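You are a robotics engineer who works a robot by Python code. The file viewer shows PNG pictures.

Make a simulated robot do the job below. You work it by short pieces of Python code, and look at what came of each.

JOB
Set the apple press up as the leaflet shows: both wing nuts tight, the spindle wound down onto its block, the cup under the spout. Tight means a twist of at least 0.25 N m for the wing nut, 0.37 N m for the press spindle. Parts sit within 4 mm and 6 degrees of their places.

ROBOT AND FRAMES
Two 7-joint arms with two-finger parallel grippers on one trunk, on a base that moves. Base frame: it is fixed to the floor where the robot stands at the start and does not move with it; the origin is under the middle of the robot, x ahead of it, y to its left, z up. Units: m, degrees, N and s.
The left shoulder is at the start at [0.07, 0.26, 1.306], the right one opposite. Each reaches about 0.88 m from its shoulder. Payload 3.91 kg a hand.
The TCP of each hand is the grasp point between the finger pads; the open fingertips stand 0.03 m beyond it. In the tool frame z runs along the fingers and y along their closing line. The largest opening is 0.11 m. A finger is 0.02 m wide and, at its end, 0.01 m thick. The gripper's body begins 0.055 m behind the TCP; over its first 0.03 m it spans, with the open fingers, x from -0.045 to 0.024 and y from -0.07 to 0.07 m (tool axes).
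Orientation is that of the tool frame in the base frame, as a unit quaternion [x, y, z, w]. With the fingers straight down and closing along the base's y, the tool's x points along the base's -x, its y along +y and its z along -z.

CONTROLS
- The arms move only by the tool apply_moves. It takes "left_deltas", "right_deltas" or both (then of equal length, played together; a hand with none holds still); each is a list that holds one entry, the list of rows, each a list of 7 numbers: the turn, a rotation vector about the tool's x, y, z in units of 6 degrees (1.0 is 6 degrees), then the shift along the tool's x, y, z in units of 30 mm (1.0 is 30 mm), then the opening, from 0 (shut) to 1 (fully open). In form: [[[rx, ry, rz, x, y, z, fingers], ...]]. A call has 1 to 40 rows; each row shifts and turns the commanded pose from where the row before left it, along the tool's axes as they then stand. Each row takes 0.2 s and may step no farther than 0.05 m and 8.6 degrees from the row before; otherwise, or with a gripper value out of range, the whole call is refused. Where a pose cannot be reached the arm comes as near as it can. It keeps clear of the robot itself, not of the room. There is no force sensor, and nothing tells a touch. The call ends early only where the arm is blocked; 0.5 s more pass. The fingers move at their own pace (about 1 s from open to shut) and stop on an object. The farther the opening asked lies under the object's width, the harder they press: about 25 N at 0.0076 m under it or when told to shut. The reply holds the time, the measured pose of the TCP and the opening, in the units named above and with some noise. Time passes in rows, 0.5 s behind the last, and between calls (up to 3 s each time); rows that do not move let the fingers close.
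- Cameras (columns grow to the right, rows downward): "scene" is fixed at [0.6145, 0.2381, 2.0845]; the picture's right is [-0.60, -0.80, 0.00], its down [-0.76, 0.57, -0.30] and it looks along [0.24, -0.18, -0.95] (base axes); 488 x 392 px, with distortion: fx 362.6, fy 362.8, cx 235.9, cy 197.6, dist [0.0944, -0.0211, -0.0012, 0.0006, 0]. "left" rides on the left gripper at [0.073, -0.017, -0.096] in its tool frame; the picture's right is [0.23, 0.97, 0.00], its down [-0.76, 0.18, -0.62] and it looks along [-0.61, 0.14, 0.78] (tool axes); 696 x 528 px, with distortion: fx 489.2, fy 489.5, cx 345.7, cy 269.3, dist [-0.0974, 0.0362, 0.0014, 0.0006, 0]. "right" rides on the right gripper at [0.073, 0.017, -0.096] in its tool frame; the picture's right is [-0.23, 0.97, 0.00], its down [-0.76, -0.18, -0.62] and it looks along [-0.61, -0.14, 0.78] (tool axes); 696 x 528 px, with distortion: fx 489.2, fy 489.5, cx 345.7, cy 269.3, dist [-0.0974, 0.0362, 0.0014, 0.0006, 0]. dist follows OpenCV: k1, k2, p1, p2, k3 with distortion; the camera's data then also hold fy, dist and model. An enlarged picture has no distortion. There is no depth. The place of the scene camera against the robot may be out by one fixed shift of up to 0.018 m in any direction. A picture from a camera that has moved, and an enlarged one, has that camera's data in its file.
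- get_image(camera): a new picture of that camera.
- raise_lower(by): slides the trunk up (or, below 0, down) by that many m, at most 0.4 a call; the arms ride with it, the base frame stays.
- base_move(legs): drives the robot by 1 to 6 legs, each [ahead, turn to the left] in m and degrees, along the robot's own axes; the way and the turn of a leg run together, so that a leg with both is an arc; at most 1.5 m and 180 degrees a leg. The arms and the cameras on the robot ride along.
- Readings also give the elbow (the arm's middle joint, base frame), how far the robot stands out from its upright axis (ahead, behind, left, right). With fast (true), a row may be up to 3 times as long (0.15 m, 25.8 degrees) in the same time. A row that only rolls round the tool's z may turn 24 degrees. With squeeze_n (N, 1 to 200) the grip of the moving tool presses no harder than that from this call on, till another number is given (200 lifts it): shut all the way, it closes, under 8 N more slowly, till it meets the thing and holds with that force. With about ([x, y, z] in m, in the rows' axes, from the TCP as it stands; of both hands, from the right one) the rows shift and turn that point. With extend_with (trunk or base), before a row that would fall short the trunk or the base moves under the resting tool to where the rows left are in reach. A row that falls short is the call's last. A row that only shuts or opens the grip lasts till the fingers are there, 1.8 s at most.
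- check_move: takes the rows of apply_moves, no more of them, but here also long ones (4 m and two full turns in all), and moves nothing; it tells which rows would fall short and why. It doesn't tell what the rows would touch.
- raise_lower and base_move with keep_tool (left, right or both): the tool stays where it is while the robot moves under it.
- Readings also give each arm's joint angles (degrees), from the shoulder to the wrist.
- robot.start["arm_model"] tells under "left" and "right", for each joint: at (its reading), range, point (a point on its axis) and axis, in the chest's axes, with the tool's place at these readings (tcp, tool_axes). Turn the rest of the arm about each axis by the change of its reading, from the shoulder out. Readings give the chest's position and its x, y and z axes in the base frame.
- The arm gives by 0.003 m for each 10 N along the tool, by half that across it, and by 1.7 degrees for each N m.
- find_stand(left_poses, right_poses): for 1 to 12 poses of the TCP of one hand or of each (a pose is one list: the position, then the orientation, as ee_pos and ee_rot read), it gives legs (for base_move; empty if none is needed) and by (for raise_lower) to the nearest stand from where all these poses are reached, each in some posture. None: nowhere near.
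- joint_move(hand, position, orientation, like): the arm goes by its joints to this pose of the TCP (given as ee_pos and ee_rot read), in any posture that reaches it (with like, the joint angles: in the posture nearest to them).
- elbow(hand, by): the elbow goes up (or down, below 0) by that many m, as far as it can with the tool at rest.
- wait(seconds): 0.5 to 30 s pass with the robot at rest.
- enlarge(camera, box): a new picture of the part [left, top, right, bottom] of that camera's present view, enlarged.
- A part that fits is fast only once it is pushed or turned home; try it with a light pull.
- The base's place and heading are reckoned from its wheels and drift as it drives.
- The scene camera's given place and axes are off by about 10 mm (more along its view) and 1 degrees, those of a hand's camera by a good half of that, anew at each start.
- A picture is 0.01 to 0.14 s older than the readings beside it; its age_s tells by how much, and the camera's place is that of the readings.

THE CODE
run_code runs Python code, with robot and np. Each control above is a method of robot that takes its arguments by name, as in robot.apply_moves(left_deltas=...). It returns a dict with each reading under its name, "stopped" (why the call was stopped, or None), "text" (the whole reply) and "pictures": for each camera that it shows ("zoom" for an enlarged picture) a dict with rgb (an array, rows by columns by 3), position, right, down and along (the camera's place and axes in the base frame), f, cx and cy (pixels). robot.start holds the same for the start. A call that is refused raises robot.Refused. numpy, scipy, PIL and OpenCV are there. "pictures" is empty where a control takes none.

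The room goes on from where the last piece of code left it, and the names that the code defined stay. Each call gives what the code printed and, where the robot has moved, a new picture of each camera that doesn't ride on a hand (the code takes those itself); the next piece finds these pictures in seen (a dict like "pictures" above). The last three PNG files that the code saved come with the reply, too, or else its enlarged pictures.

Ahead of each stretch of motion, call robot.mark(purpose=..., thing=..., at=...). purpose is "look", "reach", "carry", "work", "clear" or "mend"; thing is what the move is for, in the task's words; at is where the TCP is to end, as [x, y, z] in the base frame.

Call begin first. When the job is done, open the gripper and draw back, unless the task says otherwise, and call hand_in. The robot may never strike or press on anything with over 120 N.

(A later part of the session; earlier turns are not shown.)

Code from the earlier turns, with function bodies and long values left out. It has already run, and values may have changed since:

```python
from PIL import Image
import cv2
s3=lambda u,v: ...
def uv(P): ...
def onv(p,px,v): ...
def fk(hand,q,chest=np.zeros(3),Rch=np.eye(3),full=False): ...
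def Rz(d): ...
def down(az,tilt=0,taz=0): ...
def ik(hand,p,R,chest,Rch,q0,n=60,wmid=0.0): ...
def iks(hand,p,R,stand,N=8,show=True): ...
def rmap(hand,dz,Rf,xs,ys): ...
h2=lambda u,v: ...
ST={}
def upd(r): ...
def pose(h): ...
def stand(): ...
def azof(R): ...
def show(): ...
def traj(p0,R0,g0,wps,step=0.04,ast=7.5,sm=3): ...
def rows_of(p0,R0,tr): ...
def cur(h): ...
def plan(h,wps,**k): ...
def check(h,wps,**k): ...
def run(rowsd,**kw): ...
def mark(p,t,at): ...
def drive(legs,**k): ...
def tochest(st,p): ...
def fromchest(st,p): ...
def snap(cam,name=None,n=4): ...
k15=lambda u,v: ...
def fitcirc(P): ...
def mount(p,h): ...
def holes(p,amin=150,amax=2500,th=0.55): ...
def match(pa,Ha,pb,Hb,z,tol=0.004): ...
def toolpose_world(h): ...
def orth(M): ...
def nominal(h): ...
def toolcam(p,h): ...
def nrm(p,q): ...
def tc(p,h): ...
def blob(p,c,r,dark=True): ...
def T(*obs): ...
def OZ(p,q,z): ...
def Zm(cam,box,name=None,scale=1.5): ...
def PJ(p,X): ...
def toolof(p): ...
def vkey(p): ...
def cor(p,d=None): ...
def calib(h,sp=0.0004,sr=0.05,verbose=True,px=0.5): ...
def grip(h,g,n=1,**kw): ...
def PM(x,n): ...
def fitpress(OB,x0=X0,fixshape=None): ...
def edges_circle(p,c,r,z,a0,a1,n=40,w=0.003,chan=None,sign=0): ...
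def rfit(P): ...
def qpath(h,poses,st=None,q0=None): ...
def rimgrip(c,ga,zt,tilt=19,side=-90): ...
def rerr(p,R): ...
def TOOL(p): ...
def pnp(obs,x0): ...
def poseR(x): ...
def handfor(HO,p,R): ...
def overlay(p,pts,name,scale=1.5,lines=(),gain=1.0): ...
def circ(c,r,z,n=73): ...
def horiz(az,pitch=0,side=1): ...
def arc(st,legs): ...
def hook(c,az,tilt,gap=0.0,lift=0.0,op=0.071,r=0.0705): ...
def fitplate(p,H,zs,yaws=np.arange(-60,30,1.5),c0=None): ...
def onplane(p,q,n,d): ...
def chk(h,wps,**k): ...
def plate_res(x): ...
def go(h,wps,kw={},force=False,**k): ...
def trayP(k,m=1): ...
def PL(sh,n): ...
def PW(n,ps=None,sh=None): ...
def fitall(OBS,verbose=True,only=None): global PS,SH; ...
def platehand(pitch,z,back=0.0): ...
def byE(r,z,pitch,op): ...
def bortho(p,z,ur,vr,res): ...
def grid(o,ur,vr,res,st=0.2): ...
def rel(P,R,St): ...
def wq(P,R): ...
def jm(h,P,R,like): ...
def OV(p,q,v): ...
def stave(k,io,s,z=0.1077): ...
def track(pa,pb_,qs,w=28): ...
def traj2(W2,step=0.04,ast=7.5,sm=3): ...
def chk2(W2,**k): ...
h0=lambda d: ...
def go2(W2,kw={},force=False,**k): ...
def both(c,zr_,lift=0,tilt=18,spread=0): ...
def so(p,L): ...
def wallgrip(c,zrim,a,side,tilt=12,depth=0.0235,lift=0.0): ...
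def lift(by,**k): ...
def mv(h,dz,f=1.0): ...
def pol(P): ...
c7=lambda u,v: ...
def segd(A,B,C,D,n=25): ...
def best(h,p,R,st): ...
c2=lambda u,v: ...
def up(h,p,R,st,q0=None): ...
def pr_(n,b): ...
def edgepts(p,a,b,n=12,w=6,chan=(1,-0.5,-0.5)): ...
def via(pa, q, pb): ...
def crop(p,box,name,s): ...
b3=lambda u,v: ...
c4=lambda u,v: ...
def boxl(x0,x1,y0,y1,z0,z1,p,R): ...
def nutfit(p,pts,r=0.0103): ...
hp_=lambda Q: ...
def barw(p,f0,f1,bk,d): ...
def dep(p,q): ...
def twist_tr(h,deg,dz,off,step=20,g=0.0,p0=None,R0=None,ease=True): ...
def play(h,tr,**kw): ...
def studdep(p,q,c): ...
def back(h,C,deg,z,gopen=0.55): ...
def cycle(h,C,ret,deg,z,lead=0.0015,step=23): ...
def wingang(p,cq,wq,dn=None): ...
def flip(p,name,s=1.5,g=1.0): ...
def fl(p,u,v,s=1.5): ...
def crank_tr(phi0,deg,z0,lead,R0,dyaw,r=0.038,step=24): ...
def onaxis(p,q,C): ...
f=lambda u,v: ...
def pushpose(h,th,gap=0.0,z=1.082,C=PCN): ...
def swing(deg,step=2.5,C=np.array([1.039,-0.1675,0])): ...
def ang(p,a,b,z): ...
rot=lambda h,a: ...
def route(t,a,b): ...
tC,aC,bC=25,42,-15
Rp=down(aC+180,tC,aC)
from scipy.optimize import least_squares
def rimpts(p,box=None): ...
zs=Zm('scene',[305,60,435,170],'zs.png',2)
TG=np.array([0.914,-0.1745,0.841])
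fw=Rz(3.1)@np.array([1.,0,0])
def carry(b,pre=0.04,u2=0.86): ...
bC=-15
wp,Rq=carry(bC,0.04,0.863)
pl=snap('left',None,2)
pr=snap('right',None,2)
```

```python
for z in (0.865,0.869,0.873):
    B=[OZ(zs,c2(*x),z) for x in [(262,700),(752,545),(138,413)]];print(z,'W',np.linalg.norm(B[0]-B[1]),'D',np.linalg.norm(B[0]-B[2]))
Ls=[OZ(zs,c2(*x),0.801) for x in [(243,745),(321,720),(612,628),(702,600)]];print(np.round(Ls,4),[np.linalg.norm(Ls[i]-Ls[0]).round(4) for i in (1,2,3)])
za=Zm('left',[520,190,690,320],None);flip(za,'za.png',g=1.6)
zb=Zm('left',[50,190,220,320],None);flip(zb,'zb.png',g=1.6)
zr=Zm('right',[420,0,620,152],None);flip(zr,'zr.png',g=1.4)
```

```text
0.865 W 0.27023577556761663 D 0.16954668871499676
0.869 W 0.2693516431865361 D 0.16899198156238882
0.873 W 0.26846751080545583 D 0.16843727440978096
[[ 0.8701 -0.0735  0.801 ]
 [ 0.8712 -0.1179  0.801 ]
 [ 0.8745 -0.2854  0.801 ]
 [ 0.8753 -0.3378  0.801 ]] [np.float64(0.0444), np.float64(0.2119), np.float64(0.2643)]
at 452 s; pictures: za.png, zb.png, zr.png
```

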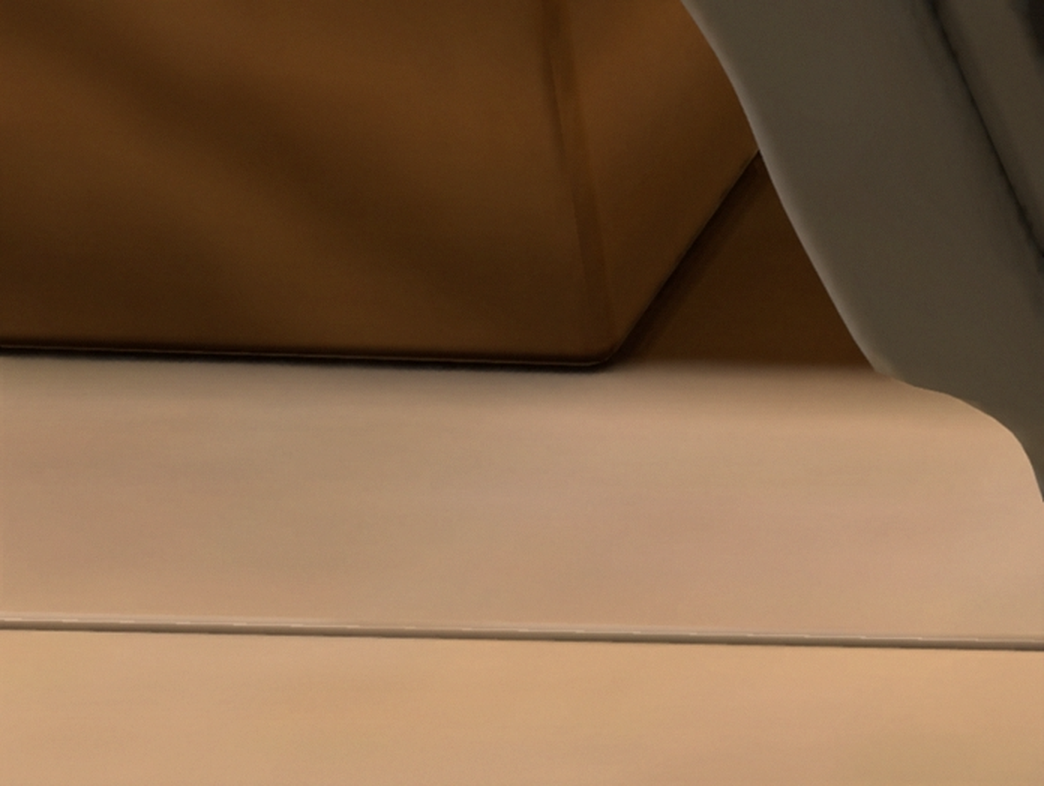

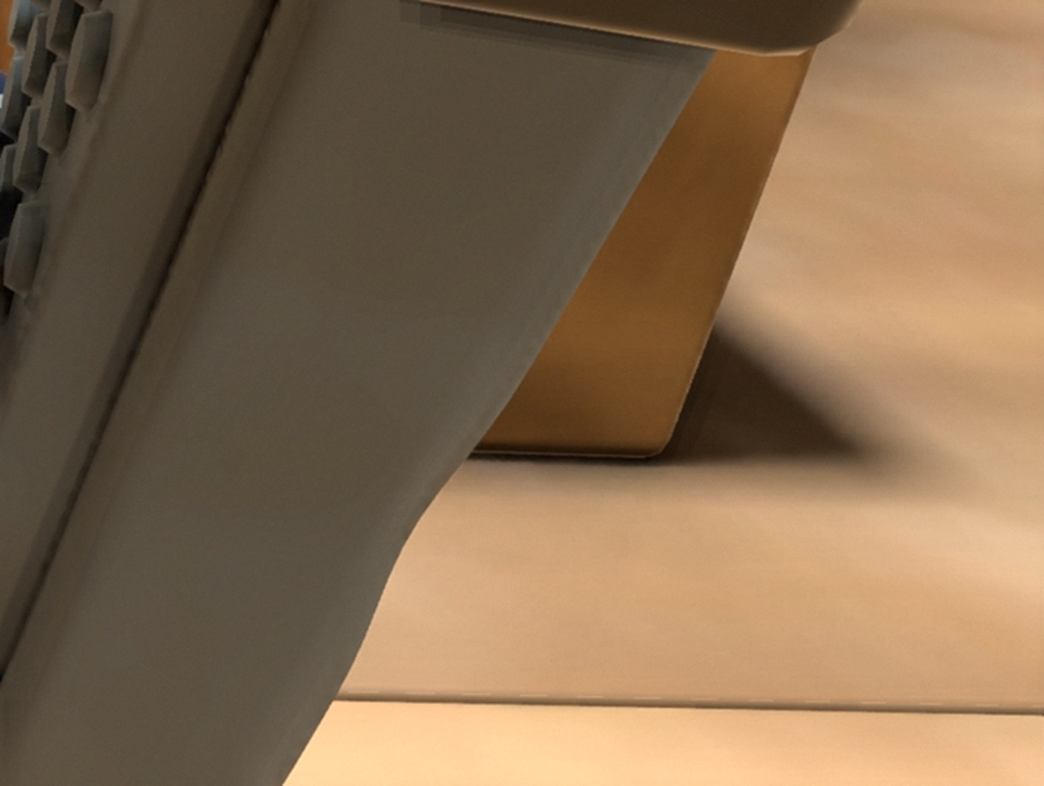

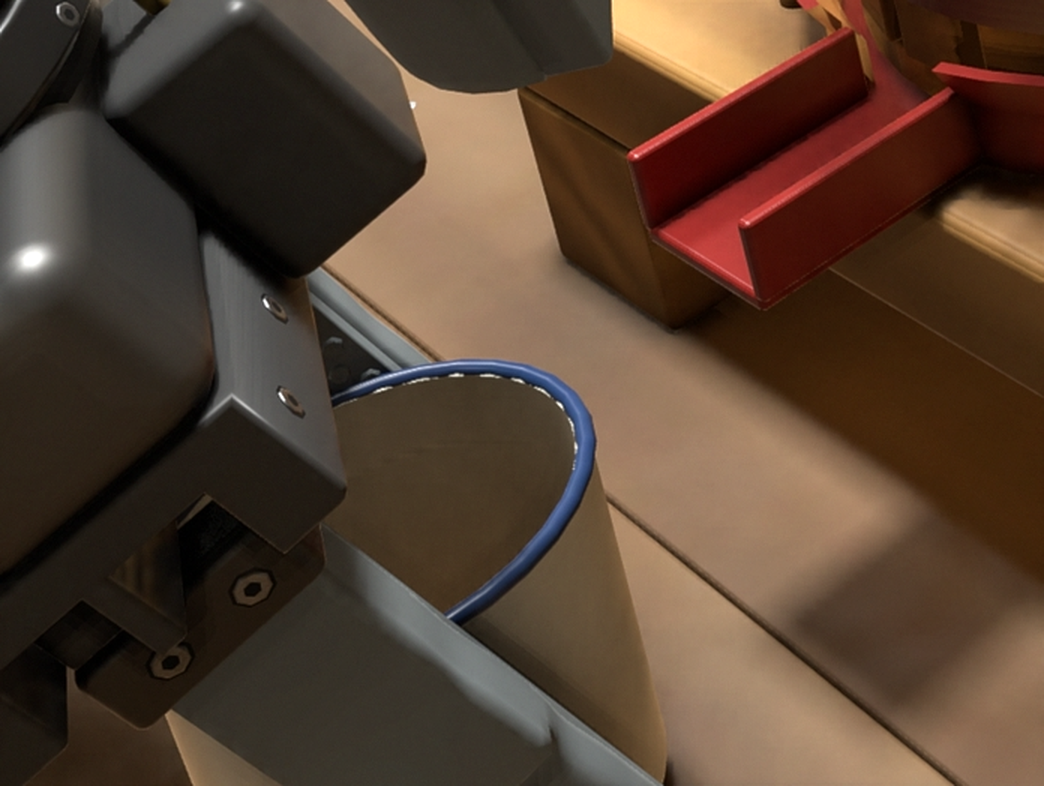

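```python
for z in (0.799,0.801,0.803,0.805):
    A=OZ(za,fl(za,603,366),z);A0=OZ(za,fl(za,0,350),z);Bq=OZ(zb,fl(zb,664,458),z);d=(A-Bq);L=np.linalg.norm(d);e=d/L
    mid=Bq+e*L*0.6;n=np.array([-e[1],e[0],0]);print(z,A.round(4),Bq.round(4),'L %.4f'%L,'yaw %.1f'%np.degrees(np.arctan2(e[1],e[0])),'mid',mid.round(4),'target',(mid+0.04*n).round(4))
Fq=[(275,80),(300,54),(335,37),(378,31),(420,38),(455,57),(484,88)]
overlay(pl,[],'t.png')
for z in (0.806,0.8075,0.809): print('foot L',z,fitcirc([OZ(pl,x,z) for x in Fq]))
qq=rimpts(zr,[200,60,500,330]);print(len(qq))
for z in (0.861,0.8635,0.866): print('rim R',z,fitcirc([OZ(zr,x,z) for x in qq[::10]]))
for z in (0.866,0.869,0.872): 
    a,b=OZ(zr,fl(zr,651,237),z),OZ(zr,fl(zr,763,309),z);print('spout',z,((a+b)/2).round(4),np.linalg.norm(a-b).round(4))
print('legs R',OZ(zr,fl(zr,563,256),0.801),OZ(zr,fl(zr,672,331),0.801))
print('top R',[OZ(pr,fl(pr,*x),0.869).round(4) for x in [(563,725),(752,540)]])
print(pose('left')[0],cur('left')[0])
print('tri leg',T((za,fl(za,603,366)),(zr,fl(zr,672,331))))
```

```text
0.799 [ 0.9524 -0.0835  0.799 ] [ 0.9651 -0.3021  0.799 ] L 0.2189 yaw 93.3 mid [ 0.9575 -0.171   0.799 ] target [ 0.9175 -0.1733  0.799 ]
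0.801 [ 0.9489 -0.0851  0.801 ] [ 0.9615 -0.2995  0.801 ] L 0.2147 yaw 93.3 mid [ 0.954  -0.1709  0.801 ] target [ 0.914  -0.1732  0.801 ]
0.803 [ 0.9455 -0.0867  0.803 ] [ 0.9578 -0.2969  0.803 ] L 0.2105 yaw 93.3 mid [ 0.9504 -0.1708  0.803 ] target [ 0.9105 -0.1731  0.803 ]
0.805 [ 0.9421 -0.0883  0.805 ] [ 0.9541 -0.2943  0.805 ] L 0.2063 yaw 93.3 mid [ 0.9469 -0.1707  0.805 ] target [ 0.907 -0.173  0.805]
foot L 0.806 (array([ 0.8752, -0.1731]), np.float64(0.03065043844796552), np.float64(0.000146084129866067))
foot L 0.8075 (array([ 0.8736, -0.173 ]), np.float64(0.030179325230813063), np.float64(0.0001438387406357058))
foot L 0.809 (array([ 0.8721, -0.1729]), np.float64(0.029708212013666996), np.float64(0.00014159335140533563))
2690
rim R 0.861 (array([ 0.8727, -0.1669]), np.float64(0.029823113083203123), np.float64(0.0007033485822858061))
rim R 0.8635 (array([ 0.8719, -0.1704]), np.float64(0.029488551700940967), np.float64(0.0006954582834678397))
rim R 0.866 (array([ 0.8712, -0.1739]), np.float64(0.02915399031868289), np.float64(0.0006875679846498624))
spout 0.866 [ 0.9279 -0.1661  0.866 ] 0.032
spout 0.869 [ 0.9262 -0.1704  0.869 ] 0.0315
spout 0.872 [ 0.9246 -0.1747  0.872 ] 0.0311
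legs R [ 0.9478 -0.0425  0.801 ] [ 0.9502 -0.0847  0.801 ]
top R [array([ 0.9627, -0.3047,  0.869 ]), array([ 1.1274, -0.2962,  0.869 ])]
[ 0.8748 -0.1742  0.8483] [ 0.8741 -0.1767  0.847 ]
tri leg (array([ 0.9502, -0.0844,  0.8005]), [0.0003, 0.0003])
at 452 s; pictures: t.png
```

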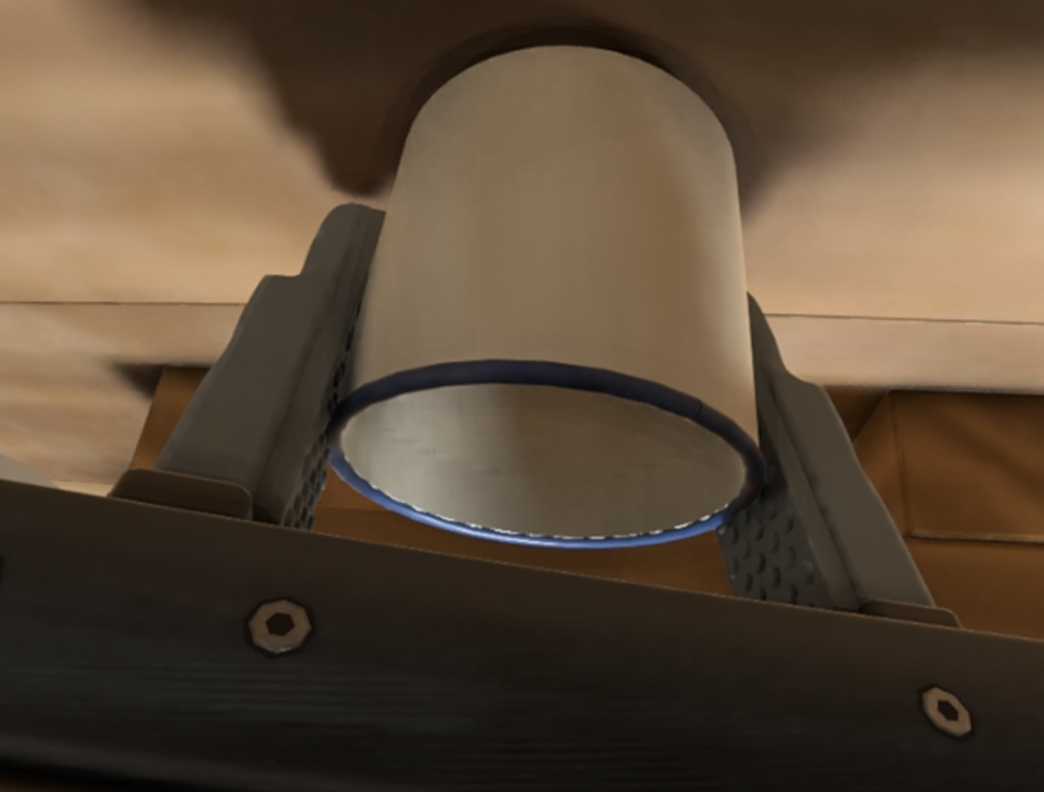

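```python
zp=Zm('right',[65,130,195,228],None);flip(zp,'zp.png',g=1.0)
```

```text
at 452 s; pictures: zp.png
```

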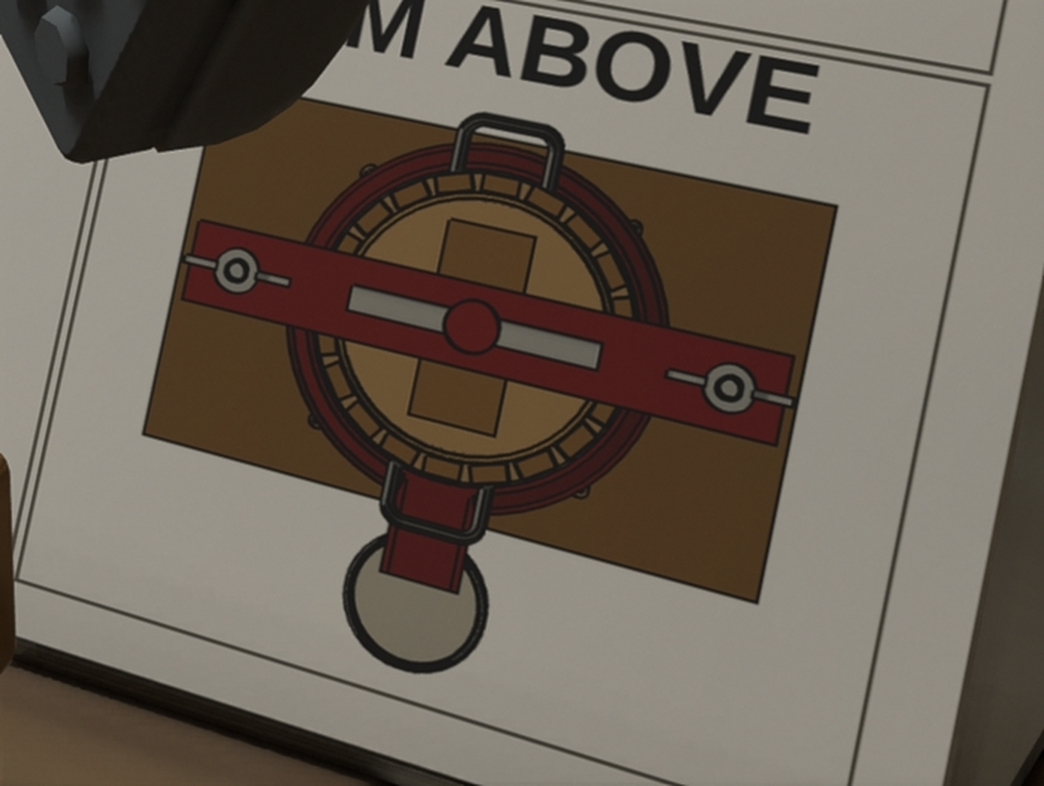

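```python
h=lambda a:np.array([a[0],a[1],1.])
BL=np.cross(np.cross(h((143,434)),h((204,148))),np.cross(h((304,99)),h((837,206))));BL=BL[:2]/BL[2]
Hm=cv2.getPerspectiveTransform(np.float32([(143,434),(757,603),(837,206),BL]),np.float32([(-.135,-.085),(.135,-.085),(.135,.085),(-.135,.085)]))
f_=lambda P:cv2.perspectiveTransform(np.float32([P]),Hm)[0]
print('spout',f_([(380,571),(458,593)]),'hub',f_([(472,326)]),'nuts',f_([(236,270),(729,387)]))
print('cup',fitcirc(f_([(343,592),(352,560),(378,537),(350,630),(378,660),(422,674),(462,660),(484,632),(489,605),(481,572)])))
del h
```

```text
spout [[-0.0168 -0.1159]
 [ 0.0176 -0.1157]] hub [[0.0004 0.0002]] nuts [[-0.1081  0.0002]
 [ 0.1081  0.0002]]
cup (array([ 0.0004, -0.1243]), np.float64(0.03156477709386504), np.float64(0.00036248193126219746))
at 452 s; pictures: none, as the robot has not moved
```

```python
TG=np.array([0.9165,-0.1763,0.8405])
mark('carry','cup',TG)
r=go('left',[(TG+[-0.003,0,0.004],Rq,0.0,0.016),(TG,Rq,0.0,0.003)],sm=2)
show();pl=snap('left',None,2)
za=Zm('left',[526,190,696,320],None);flip(za,'za.png',g=1.6)
zr=Zm('right',[400,0,600,152],None);flip(zr,'zr.png',g=1.4);flip(pl,'l0.png',g=1.2)
```

```text
err mm [ 0.   2.5 -0.2] deg [-0.09  0.    0.09] open 0.0582
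left [ 0.9165 -0.1738  0.8403] az 165.13 z [ 0.4083 -0.1102 -0.9062] open 0.0582 [36.5, 0.8, -82.5, 74.0, -35.6, -69.6, 113.5] elbow [0.83 0.13 1.11]
right [ 0.8788 -0.3993  1.0516] az -123.83 z [ 0.3217  0.4739 -0.8197] open 0.0873 [83.7, 62.5, -115.3, 117.6, -29.7, -4.8, 67.7] elbow [ 0.64 -0.66  1.38]
stand [  0.495   -0.0389 -11.65     1.4139] t 454.2 stopped None
at 454 s; pictures: scene, za.png, zr.png, l0.png
```

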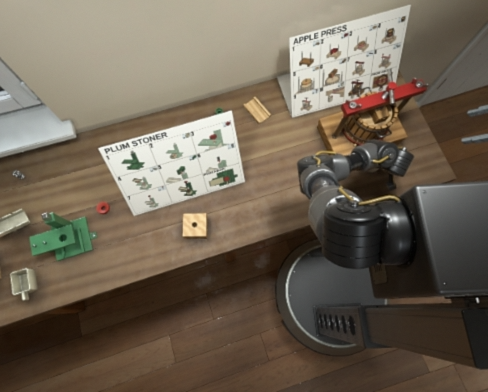

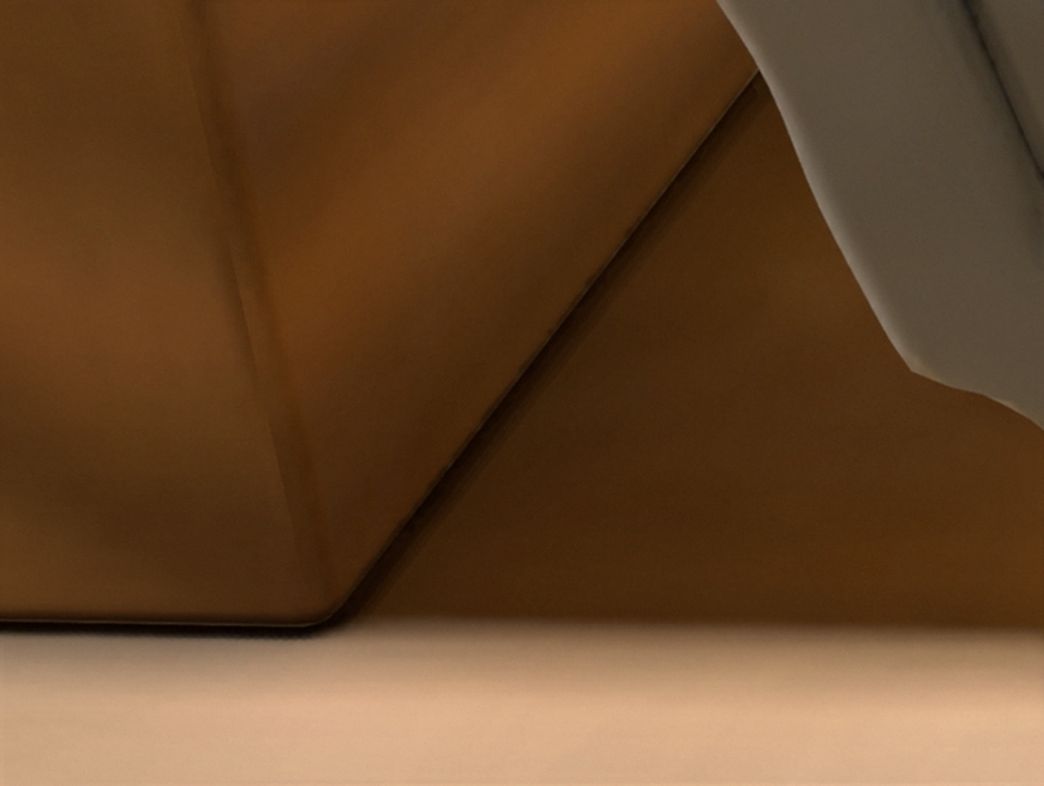

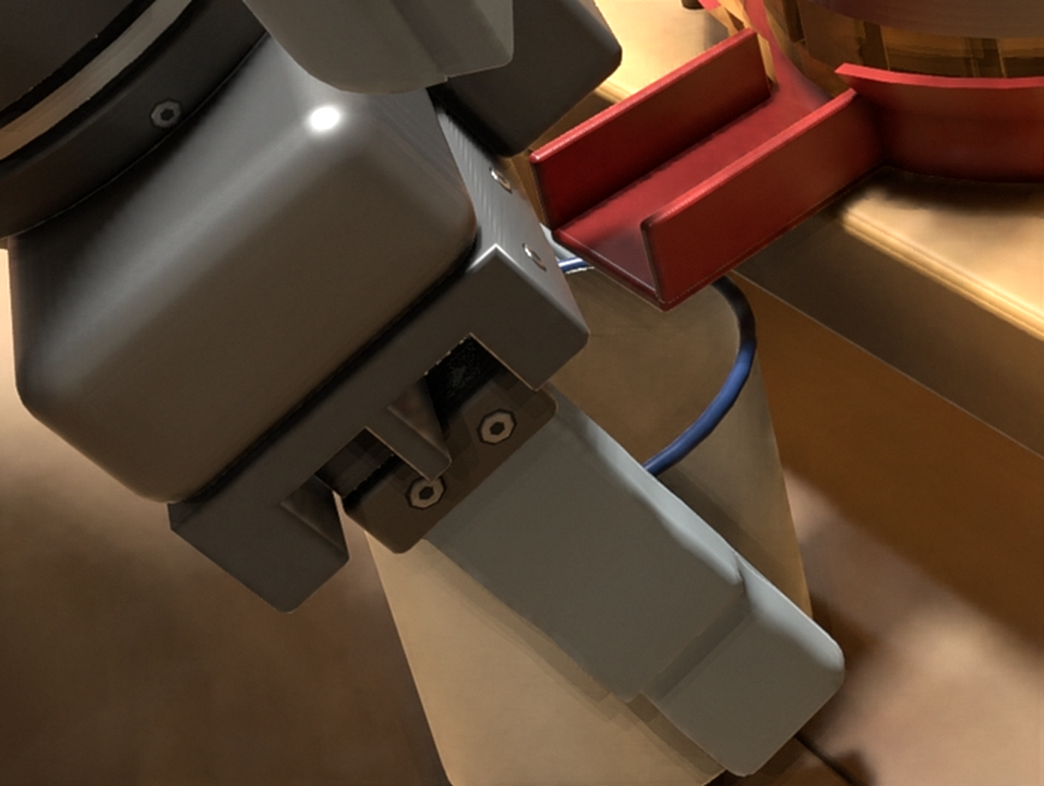

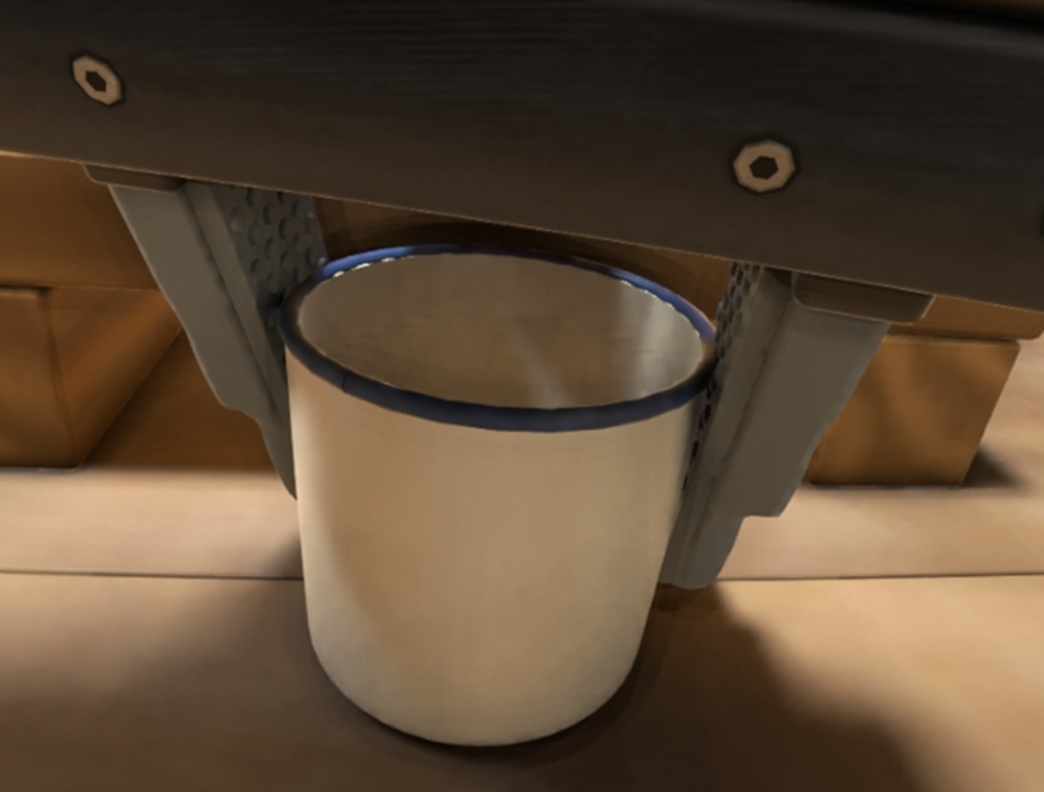

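```python
zb=Zm('left',[0,150,170,280],None);flip(zb,'zb.png',g=1.6)
for z in (0.8,0.801,0.802):
    A=OZ(za,fl(za,322,627),z);Bq=OZ(pl,fl(pl,962,487),z);d=A-Bq;L=np.linalg.norm(d);e=d/L;n=np.array([-e[1],e[0],0]);mid=Bq+e*L*0.13/0.215
    c,rr,_=fitcirc([OZ(pl,x,z) for x in Fq]);dd=np.r_[c,z]-mid
    print(z,'L %.4f'%L,'mid',mid.round(4),'cup',c.round(4),'R %.4f'%rr,'front %.4f side %.4f'%(dd@n,dd@e))
P=[OZ(zr,fl(zr,*x),0.857) for x in [(570,265),(722,283),(742,308),(749,340),(738,378),(712,417),(680,448),(652,469)]];print(fitcirc(P))
```

```text
0.8 L 0.2189 mid [ 0.9577 -0.1712  0.8   ] cup [ 0.9189 -0.174 ] R 0.0308 front 0.0389 side -0.0007
0.801 L 0.2167 mid [ 0.9562 -0.1712  0.801 ] cup [ 0.9178 -0.1739] R 0.0305 front 0.0385 side -0.0007
0.802 L 0.2145 mid [ 0.9548 -0.1711  0.802 ] cup [ 0.9168 -0.1738] R 0.0302 front 0.0381 side -0.0007
(array([ 0.9138, -0.1704]), np.float64(0.029565170262280515), np.float64(8.304879453754351e-05))
at 454 s; pictures: zb.png
```

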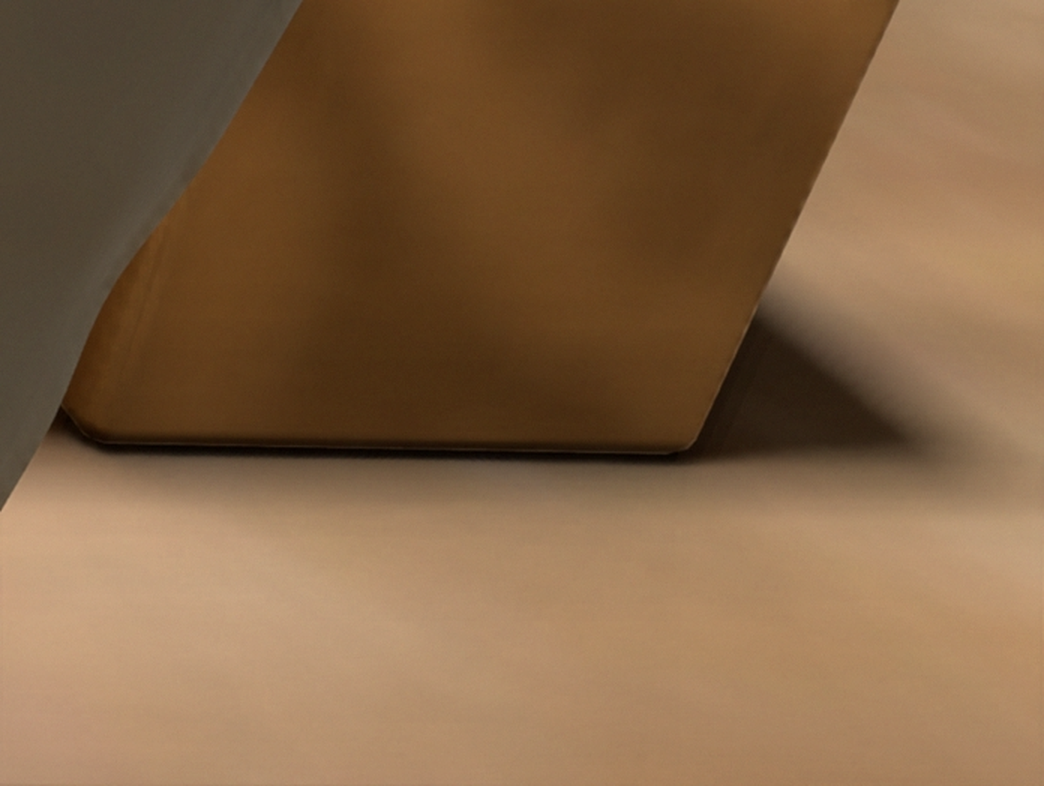

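```python
END=np.array([0.82,0.18,1.02])
wp=[((0.868,-0.164,0.897),Rq,0.8,0.025),((0.853,-0.04,0.95),down(170,22,-10),0.9),(END,down(170,15,-10),1.0)]
print(chk('left',wp))
mark('clear','cup',END)
r=run({'left':[[0,0,0,0,0,0,0.8]]},squeeze_n=200);print(ST['left_opening'])
r=go('left',wp)
show()
zs=Zm('scene',[305,70,435,180],'zs.png',2)
pr=snap('right',None,2);flip(pr,'r0.png',g=1.2)
zr=Zm('right',[400,0,600,152],None);flip(zr,'zr.png',g=1.4)
```

```text
(15, 'left hand would fall short: row 13, 14, 15 (row 13: joint 4 at its end (1 is at the shoulder); short by 0.009 m and 0.0 degrees; the last pose is in reach with the trunk moved by -0.45 m; with extend_with the robot looks for a place from which the rows are in reach)')
0.0883
Traceback (most recent call last):
  File "code260", line 6, in <module>
    r=go('left',wp)
  File "code61", line 7, in go
    if 'every row is in reach' not in t: raise RuntimeError('not moved: '+t)
                                         ^^^^^^^^^^^^^^^^^^^^^^^^^^^^^^^^^^^
RuntimeError: not moved: left hand would fall short: row 13, 14, 15 (row 13: joint 4 at its end (1 is at the shoulder); short by 0.009 m and 0.0 degrees; the last pose is in reach with the trunk moved by -0.45 m; with extend_with the robot looks for a place from which the rows are in reach)
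at 455 s; pictures: scene
```

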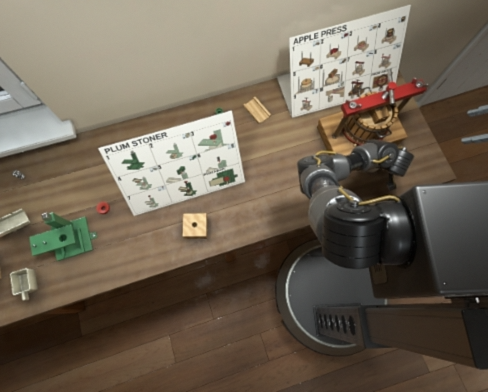

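```python
END=np.array([0.86,0.14,0.96])
wp=[((0.868,-0.164,0.897),Rq,0.8,0.025),((0.858,-0.04,0.935),down(170,22,-10),0.9),(END,down(170,15,-10),1.0)]
print(chk('left',wp))
mark('clear','cup',END)
r=go('left',wp)
show()
zs=Zm('scene',[305,70,435,180],'zs.png',2)
pr=snap('right',None,2);flip(pr,'r0.png',g=1.2)
zr=Zm('right',[400,0,600,152],None);flip(zr,'zr.png',g=1.4)
```

```text
(13, 'every row is in reach')
err mm [ 1.   3.  -0.9] deg [-0.04 -0.19  0.19] open 0.1093
left [0.861  0.143  0.9591] az 170.19 z [ 0.2582 -0.0448 -0.9651] open 0.1093 [-18.4, -9.1, 9.5, 133.0, -18.2, -98.8, 6.8] elbow [0.52 0.16 1.05]
right [ 0.8786 -0.3995  1.0515] az -123.83 z [ 0.3217  0.4739 -0.8197] open 0.0873 [83.7, 62.5, -115.3, 117.6, -29.7, -4.8, 67.7] elbow [ 0.64 -0.66  1.38]
stand [  0.495   -0.0389 -11.65     1.4139] t 458.2 stopped None
at 458 s; pictures: scene, zs.png, r0.png, zr.png
```

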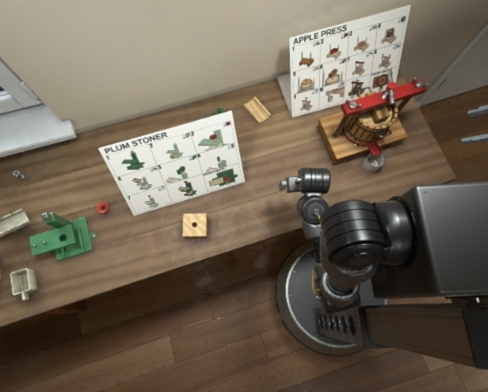

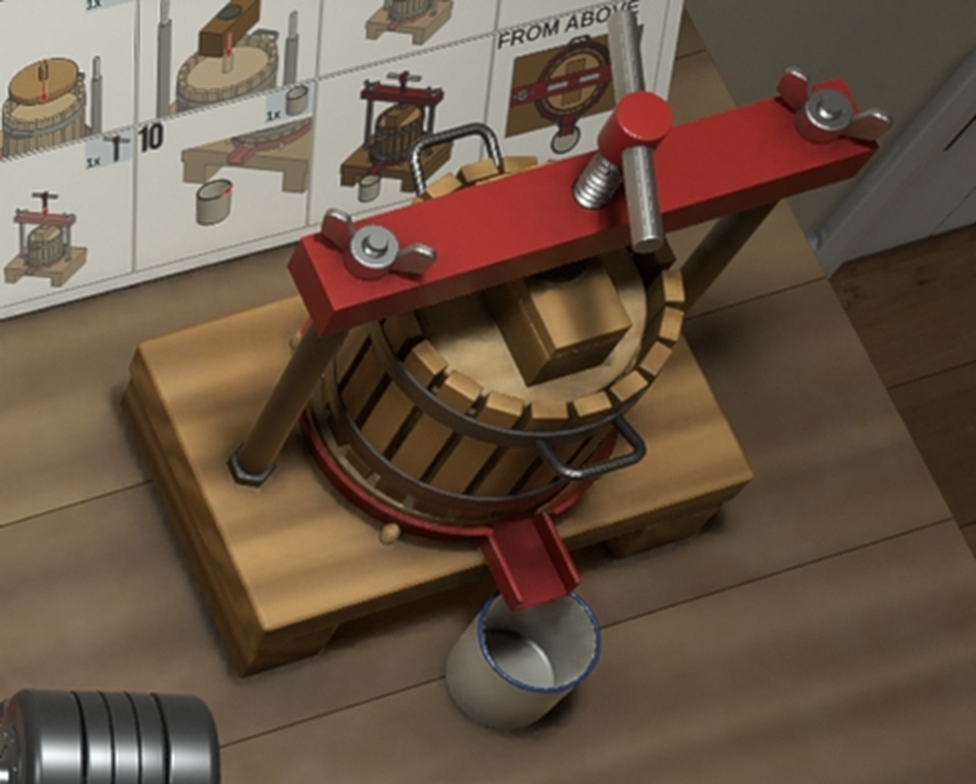

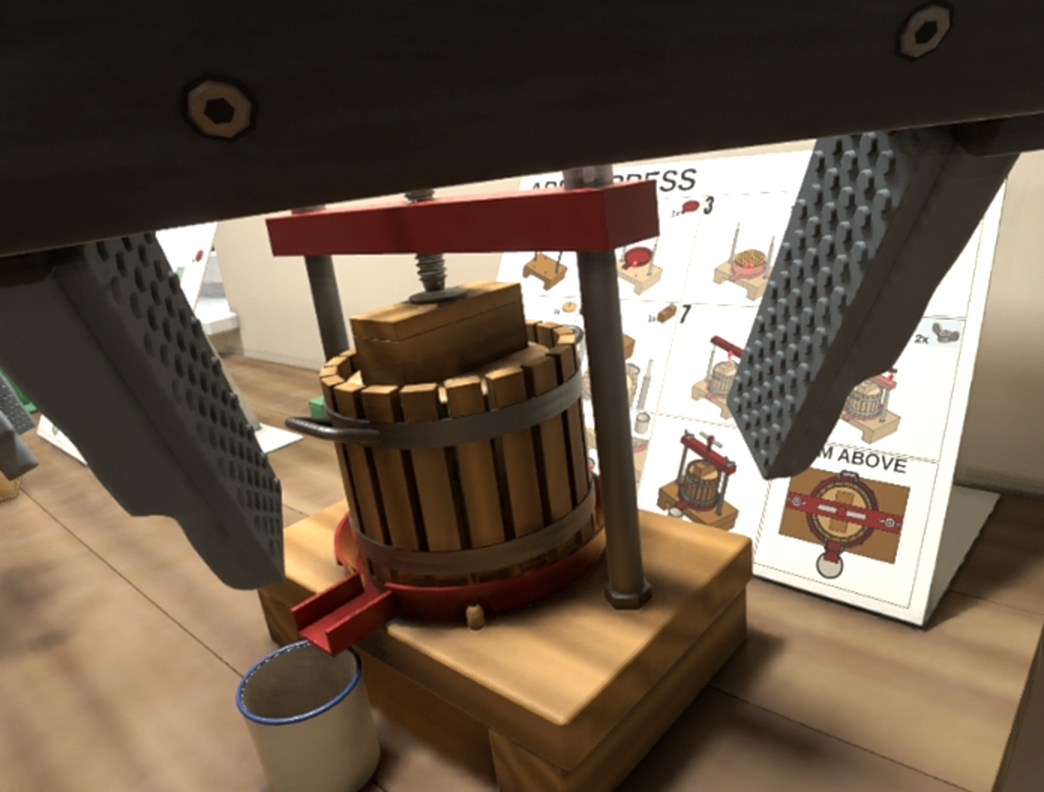

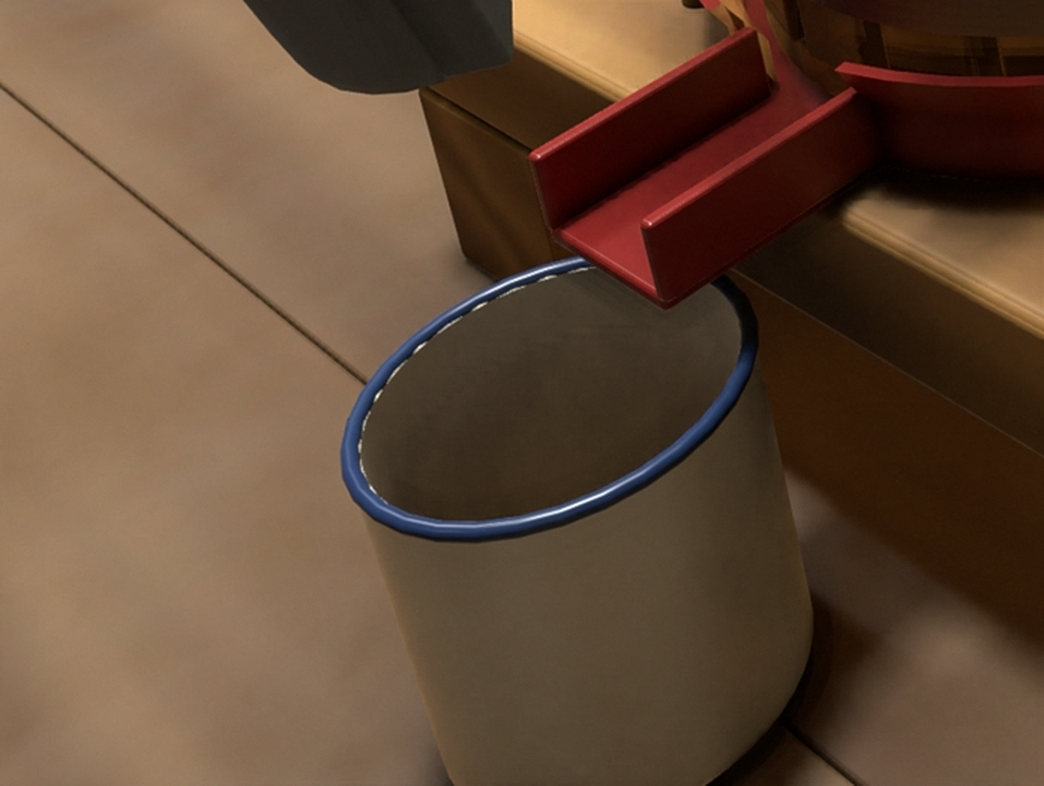

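```python
FL,FR,BLc=[OZ(zs,c2(*x),0.869) for x in [(262,631),(751,476),(139,347)]]
e=(FL-FR)/np.linalg.norm(FL-FR);n=np.array([-e[1],e[0],0]);C0=(FL+FR)/2-0.085*n
rel=lambda P:(round(float((np.r_[P[:2],0]-np.r_[C0[:2],0])@n),4),round(float((np.r_[P[:2],0]-np.r_[C0[:2],0])@e),4))
qq=rimpts(zs,[230,285,310,355]);c,rr,sd=fitcirc([OZ(zs,x,0.857) for x in qq]);print('cup front,left',rel(c),rr,sd,len(qq))
print('spout',rel((OZ(zs,c2(511,612),0.870)+OZ(zs,c2(571,593),0.870))/2))
bl=[OZ(zs,c2(*x),1.0185) for x in [(553,353),(629,328)]];print('block',[rel(b) for b in bl])
print('hub',rel(OZ(zs,c2(644,118),1.1255)),'studs',rel(OZ(zs,c2(375,244),1.092)),rel(OZ(zs,c2(831,110),1.092)))
# DLT of the leaflet's finished view (x right, y back, z up from bar top)
bar=f_([(199,220),(794,356),(777,445),(182,299)]);blk=f_([(409,414),(496,436)]);print(bar,blk)
a,b=np.abs(bar[:,0]).mean(),np.abs(bar[:,1]).mean()
u4=lambda x,y:(280+(x+.5)/4,40+(y+.5)/4);u3=lambda x,y:(190+(x+.5)/3,250+(y+.5)/3)
X=np.array([(-a,-b,0),(a,-b,0),(a,b,0),(-a,-b,-.022),(a,-b,-.022),(a,b,-.022),(0,0,0),(-.135,-.085,-.201),(.135,-.085,-.201),(.135,.085,-.201)])
x=np.array([u4(*q) for q in [(98,182),(897,719),(1012,663),(75,265),(881,816),(991,763),(539,413)]]+[u3(*q) for q in [(75,130),(678,594),(1056,415)]])
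A=[]
for P,q in zip(X,x):
    Ph=np.r_[P,1];A+= [np.r_[Ph,0*Ph,-q[0]*Ph],np.r_[0*Ph,Ph,-q[1]*Ph]]
A=np.array(A);m=np.linalg.lstsq(A[:,:11],-A[:,11],rcond=None)[0];M=np.r_[m,1].reshape(3,4)
pj=lambda P:(M@np.r_[P,1])[:2]/(M@np.r_[P,1])[2]
print('res',np.round([np.linalg.norm(pj(P)-q) for P,q in zip(X,x)],2))
for nm,q in [('hub top',(590,186)),('plate',(497,603)),('tip',(499,594))]:
    s=least_squares(lambda z:pj([0,0,z[0]])-np.array(u4(*q)),[0.]);print(nm,round(1.070+s.x[0],4),np.round(s.fun,2))
s0=robot.start['pictures']['scene']['rgb'];s1=snap('scene',None,2)['rgb']
Image.fromarray(np.vstack([s0[:320],s1[:320]])).resize((976,1280),Image.LANCZOS).save('cmp.png')
```

```text
cup front,left (0.1277, -0.002) 0.0293986394258511 0.0004443734001251232 136
spout (0.1153, -0.0036)
block [(0.0471, 0.0169), (0.0464, -0.0211)]
hub (-0.0002, -0.0045) studs (0.0037, 0.1091) (0.006, -0.1051)
[[-0.1302  0.0191]
 [ 0.1302  0.0193]
 [ 0.1306 -0.0188]
 [-0.1302 -0.019 ]] [[-0.0184 -0.0447]
 [ 0.0198 -0.0446]]
res [0.72 0.96 1.25 0.69 1.3  1.63 0.84 0.18 0.22 0.14]
hub top 1.1291 [-0.65 -0.14]
plate 1.022 [0.14 0.03]
tip 1.0243 [0.13 0.03]
at 458 s; pictures: cmp.png
```

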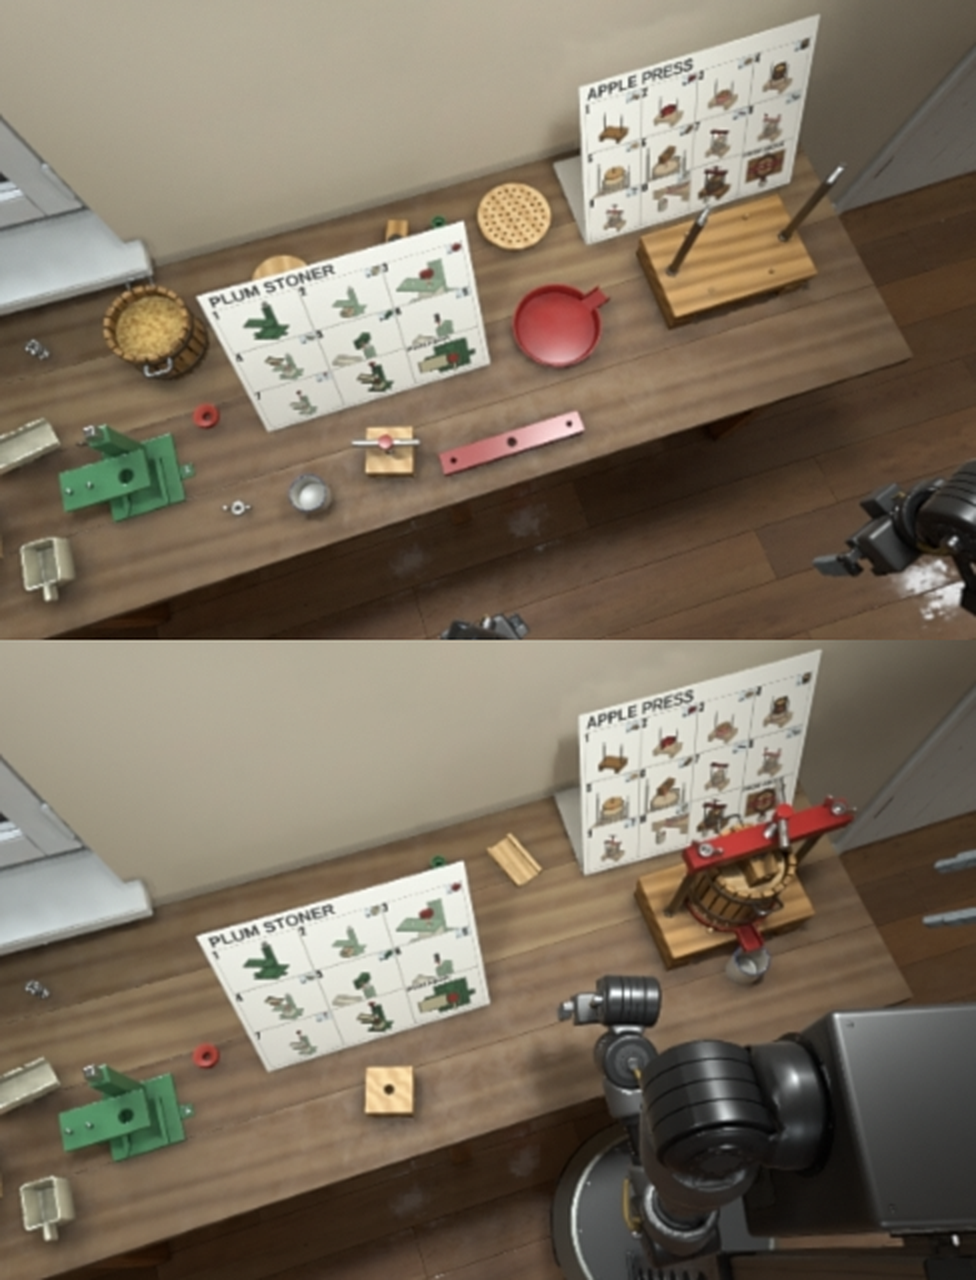

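```python
z1=Zm('scene',[330,125,411,190],'z1.png',2)
z2=Zm('right',[290,0,480,144],None);flip(z2,'z2.png',g=1.3)
zr=Zm('right',[400,0,600,152],None)
qq=rimpts(zr,[180,150,480,370]);print(len(qq))
for z in (0.855,0.857,0.859): print(z,fitcirc([OZ(zr,x,z) for x in qq[::5]]))
print(cor(z1)['position'],cor(zr)['position'])
```

```text
4007
0.855 (array([ 0.9149, -0.1674]), np.float64(0.029756819153723368), np.float64(0.0007118921782969798))
0.857 (array([ 0.914 , -0.1701]), np.float64(0.0294968834184442), np.float64(0.0007056735627977207))
0.859 (array([ 0.9131, -0.1728]), np.float64(0.029236947683174763), np.float64(0.0006994549472984475))
[0.4805 0.4195 2.0876] [ 0.8072 -0.4772  1.084 ]
at 458 s; pictures: z1.png, z2.png
```

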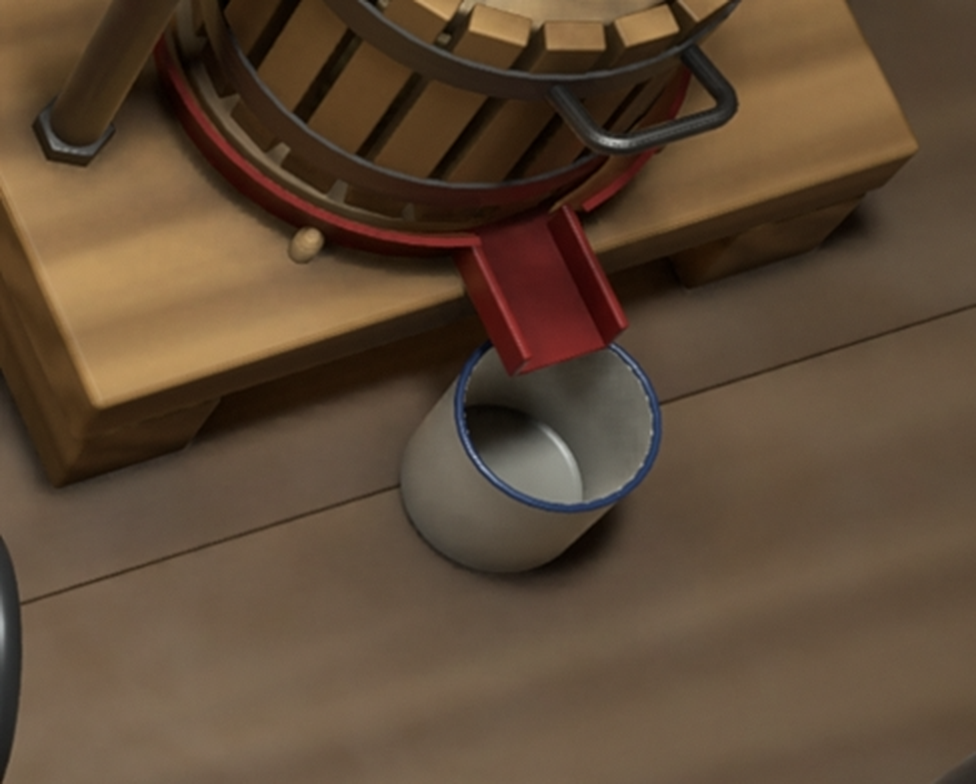

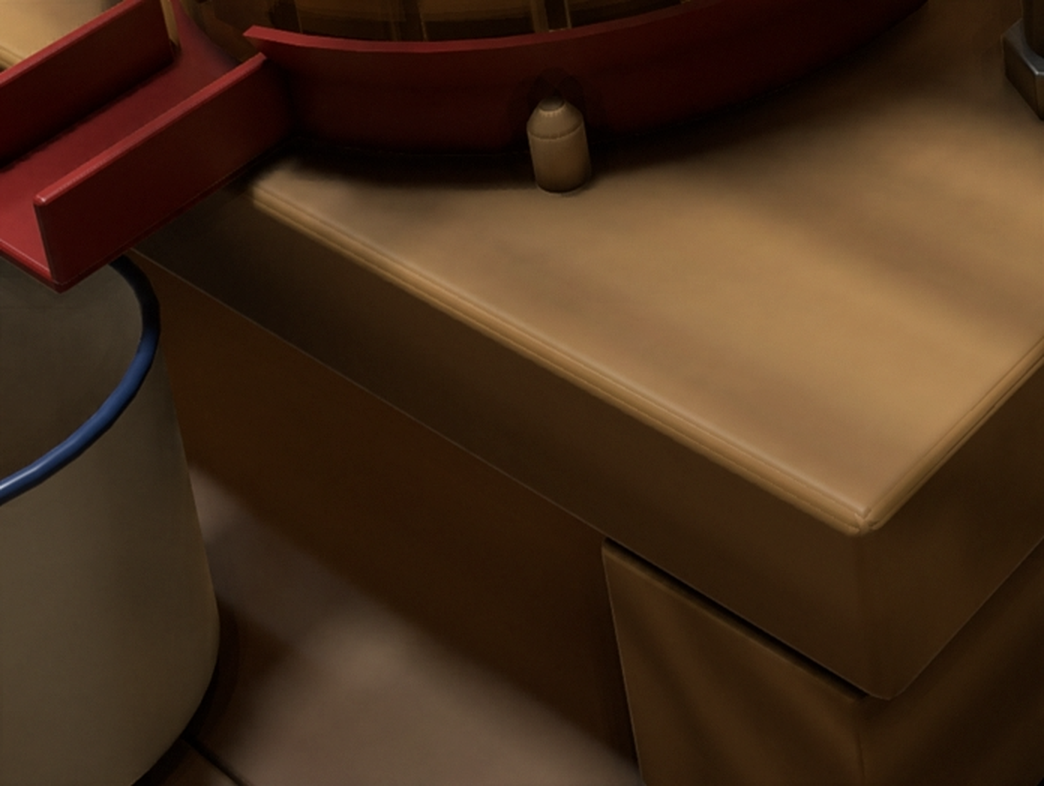

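```python
Lg=np.array([OZ(z1,c2(*x),0.8015) for x in [(57,487),(187,449),(692,287),(820,247)]]);print(np.round(np.linalg.norm(Lg-Lg[0],axis=1),4))
mid=Lg.mean(0);e=(Lg[0]+Lg[1]-Lg[2]-Lg[3]);e/=np.linalg.norm(e);n=np.array([-e[1],e[0],0])
rl=lambda c:(round(float((c[:2]-mid[:2])@n[:2])+0.085,4),round(float((c[:2]-mid[:2])@e[:2]),4))
Fs=[(401,487),(408,515),(428,543),(460,564),(500,573),(535,568)]
for z in (0.8015,0.803,0.805):
    P=np.array([OZ(z1,c2(*x),z)[:2] for x in Fs]);c,rr,sd=fitcirc(P);s=least_squares(lambda c:np.linalg.norm(P-c,axis=1)-0.0293,c);print('foot',z,rl(c),round(rr,4),'fixedR',rl(s.x))
qq=rimpts(z1,[215,160,340,265])
for z in (0.855,0.857,0.859):
    c,rr,sd=fitcirc([OZ(z1,x,z) for x in qq]);print('rim',z,rl(c),round(rr,4))
for z in (0.866,0.869,0.872):
    print('top',z,[rl(OZ(z1,c2(*x),z)) for x in [(97,408),(918,149)]],'spout',[rl(OZ(z1,c2(*x),z)) for x in [(511,376),(609,346)]])
```

```text
[0.     0.0435 0.2165 0.2608]
foot 0.8015 (0.1275, 0.0014) 0.0287 fixedR (0.127, 0.0008)
foot 0.803 (0.1278, 0.0022) 0.0287 fixedR (0.1274, 0.0015)
foot 0.805 (0.1284, 0.0031) 0.0286 fixedR (0.1279, 0.0025)
rim 0.855 (0.1263, -0.0004) 0.0296
rim 0.857 (0.1269, 0.0006) 0.0295
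rim 0.859 (0.1274, 0.0016) 0.0295
top 0.866 [(0.0838, 0.1342), (0.0838, -0.1346)] spout [(0.1132, 0.0131), (0.1136, -0.0187)]
top 0.869 [(0.0847, 0.1354), (0.0848, -0.1328)] spout [(0.1141, 0.0146), (0.1144, -0.0171)]
top 0.872 [(0.0856, 0.1366), (0.0857, -0.1309)] spout [(0.1149, 0.0161), (0.1153, -0.0155)]
at 458 s; pictures: none, as the robot has not moved
```

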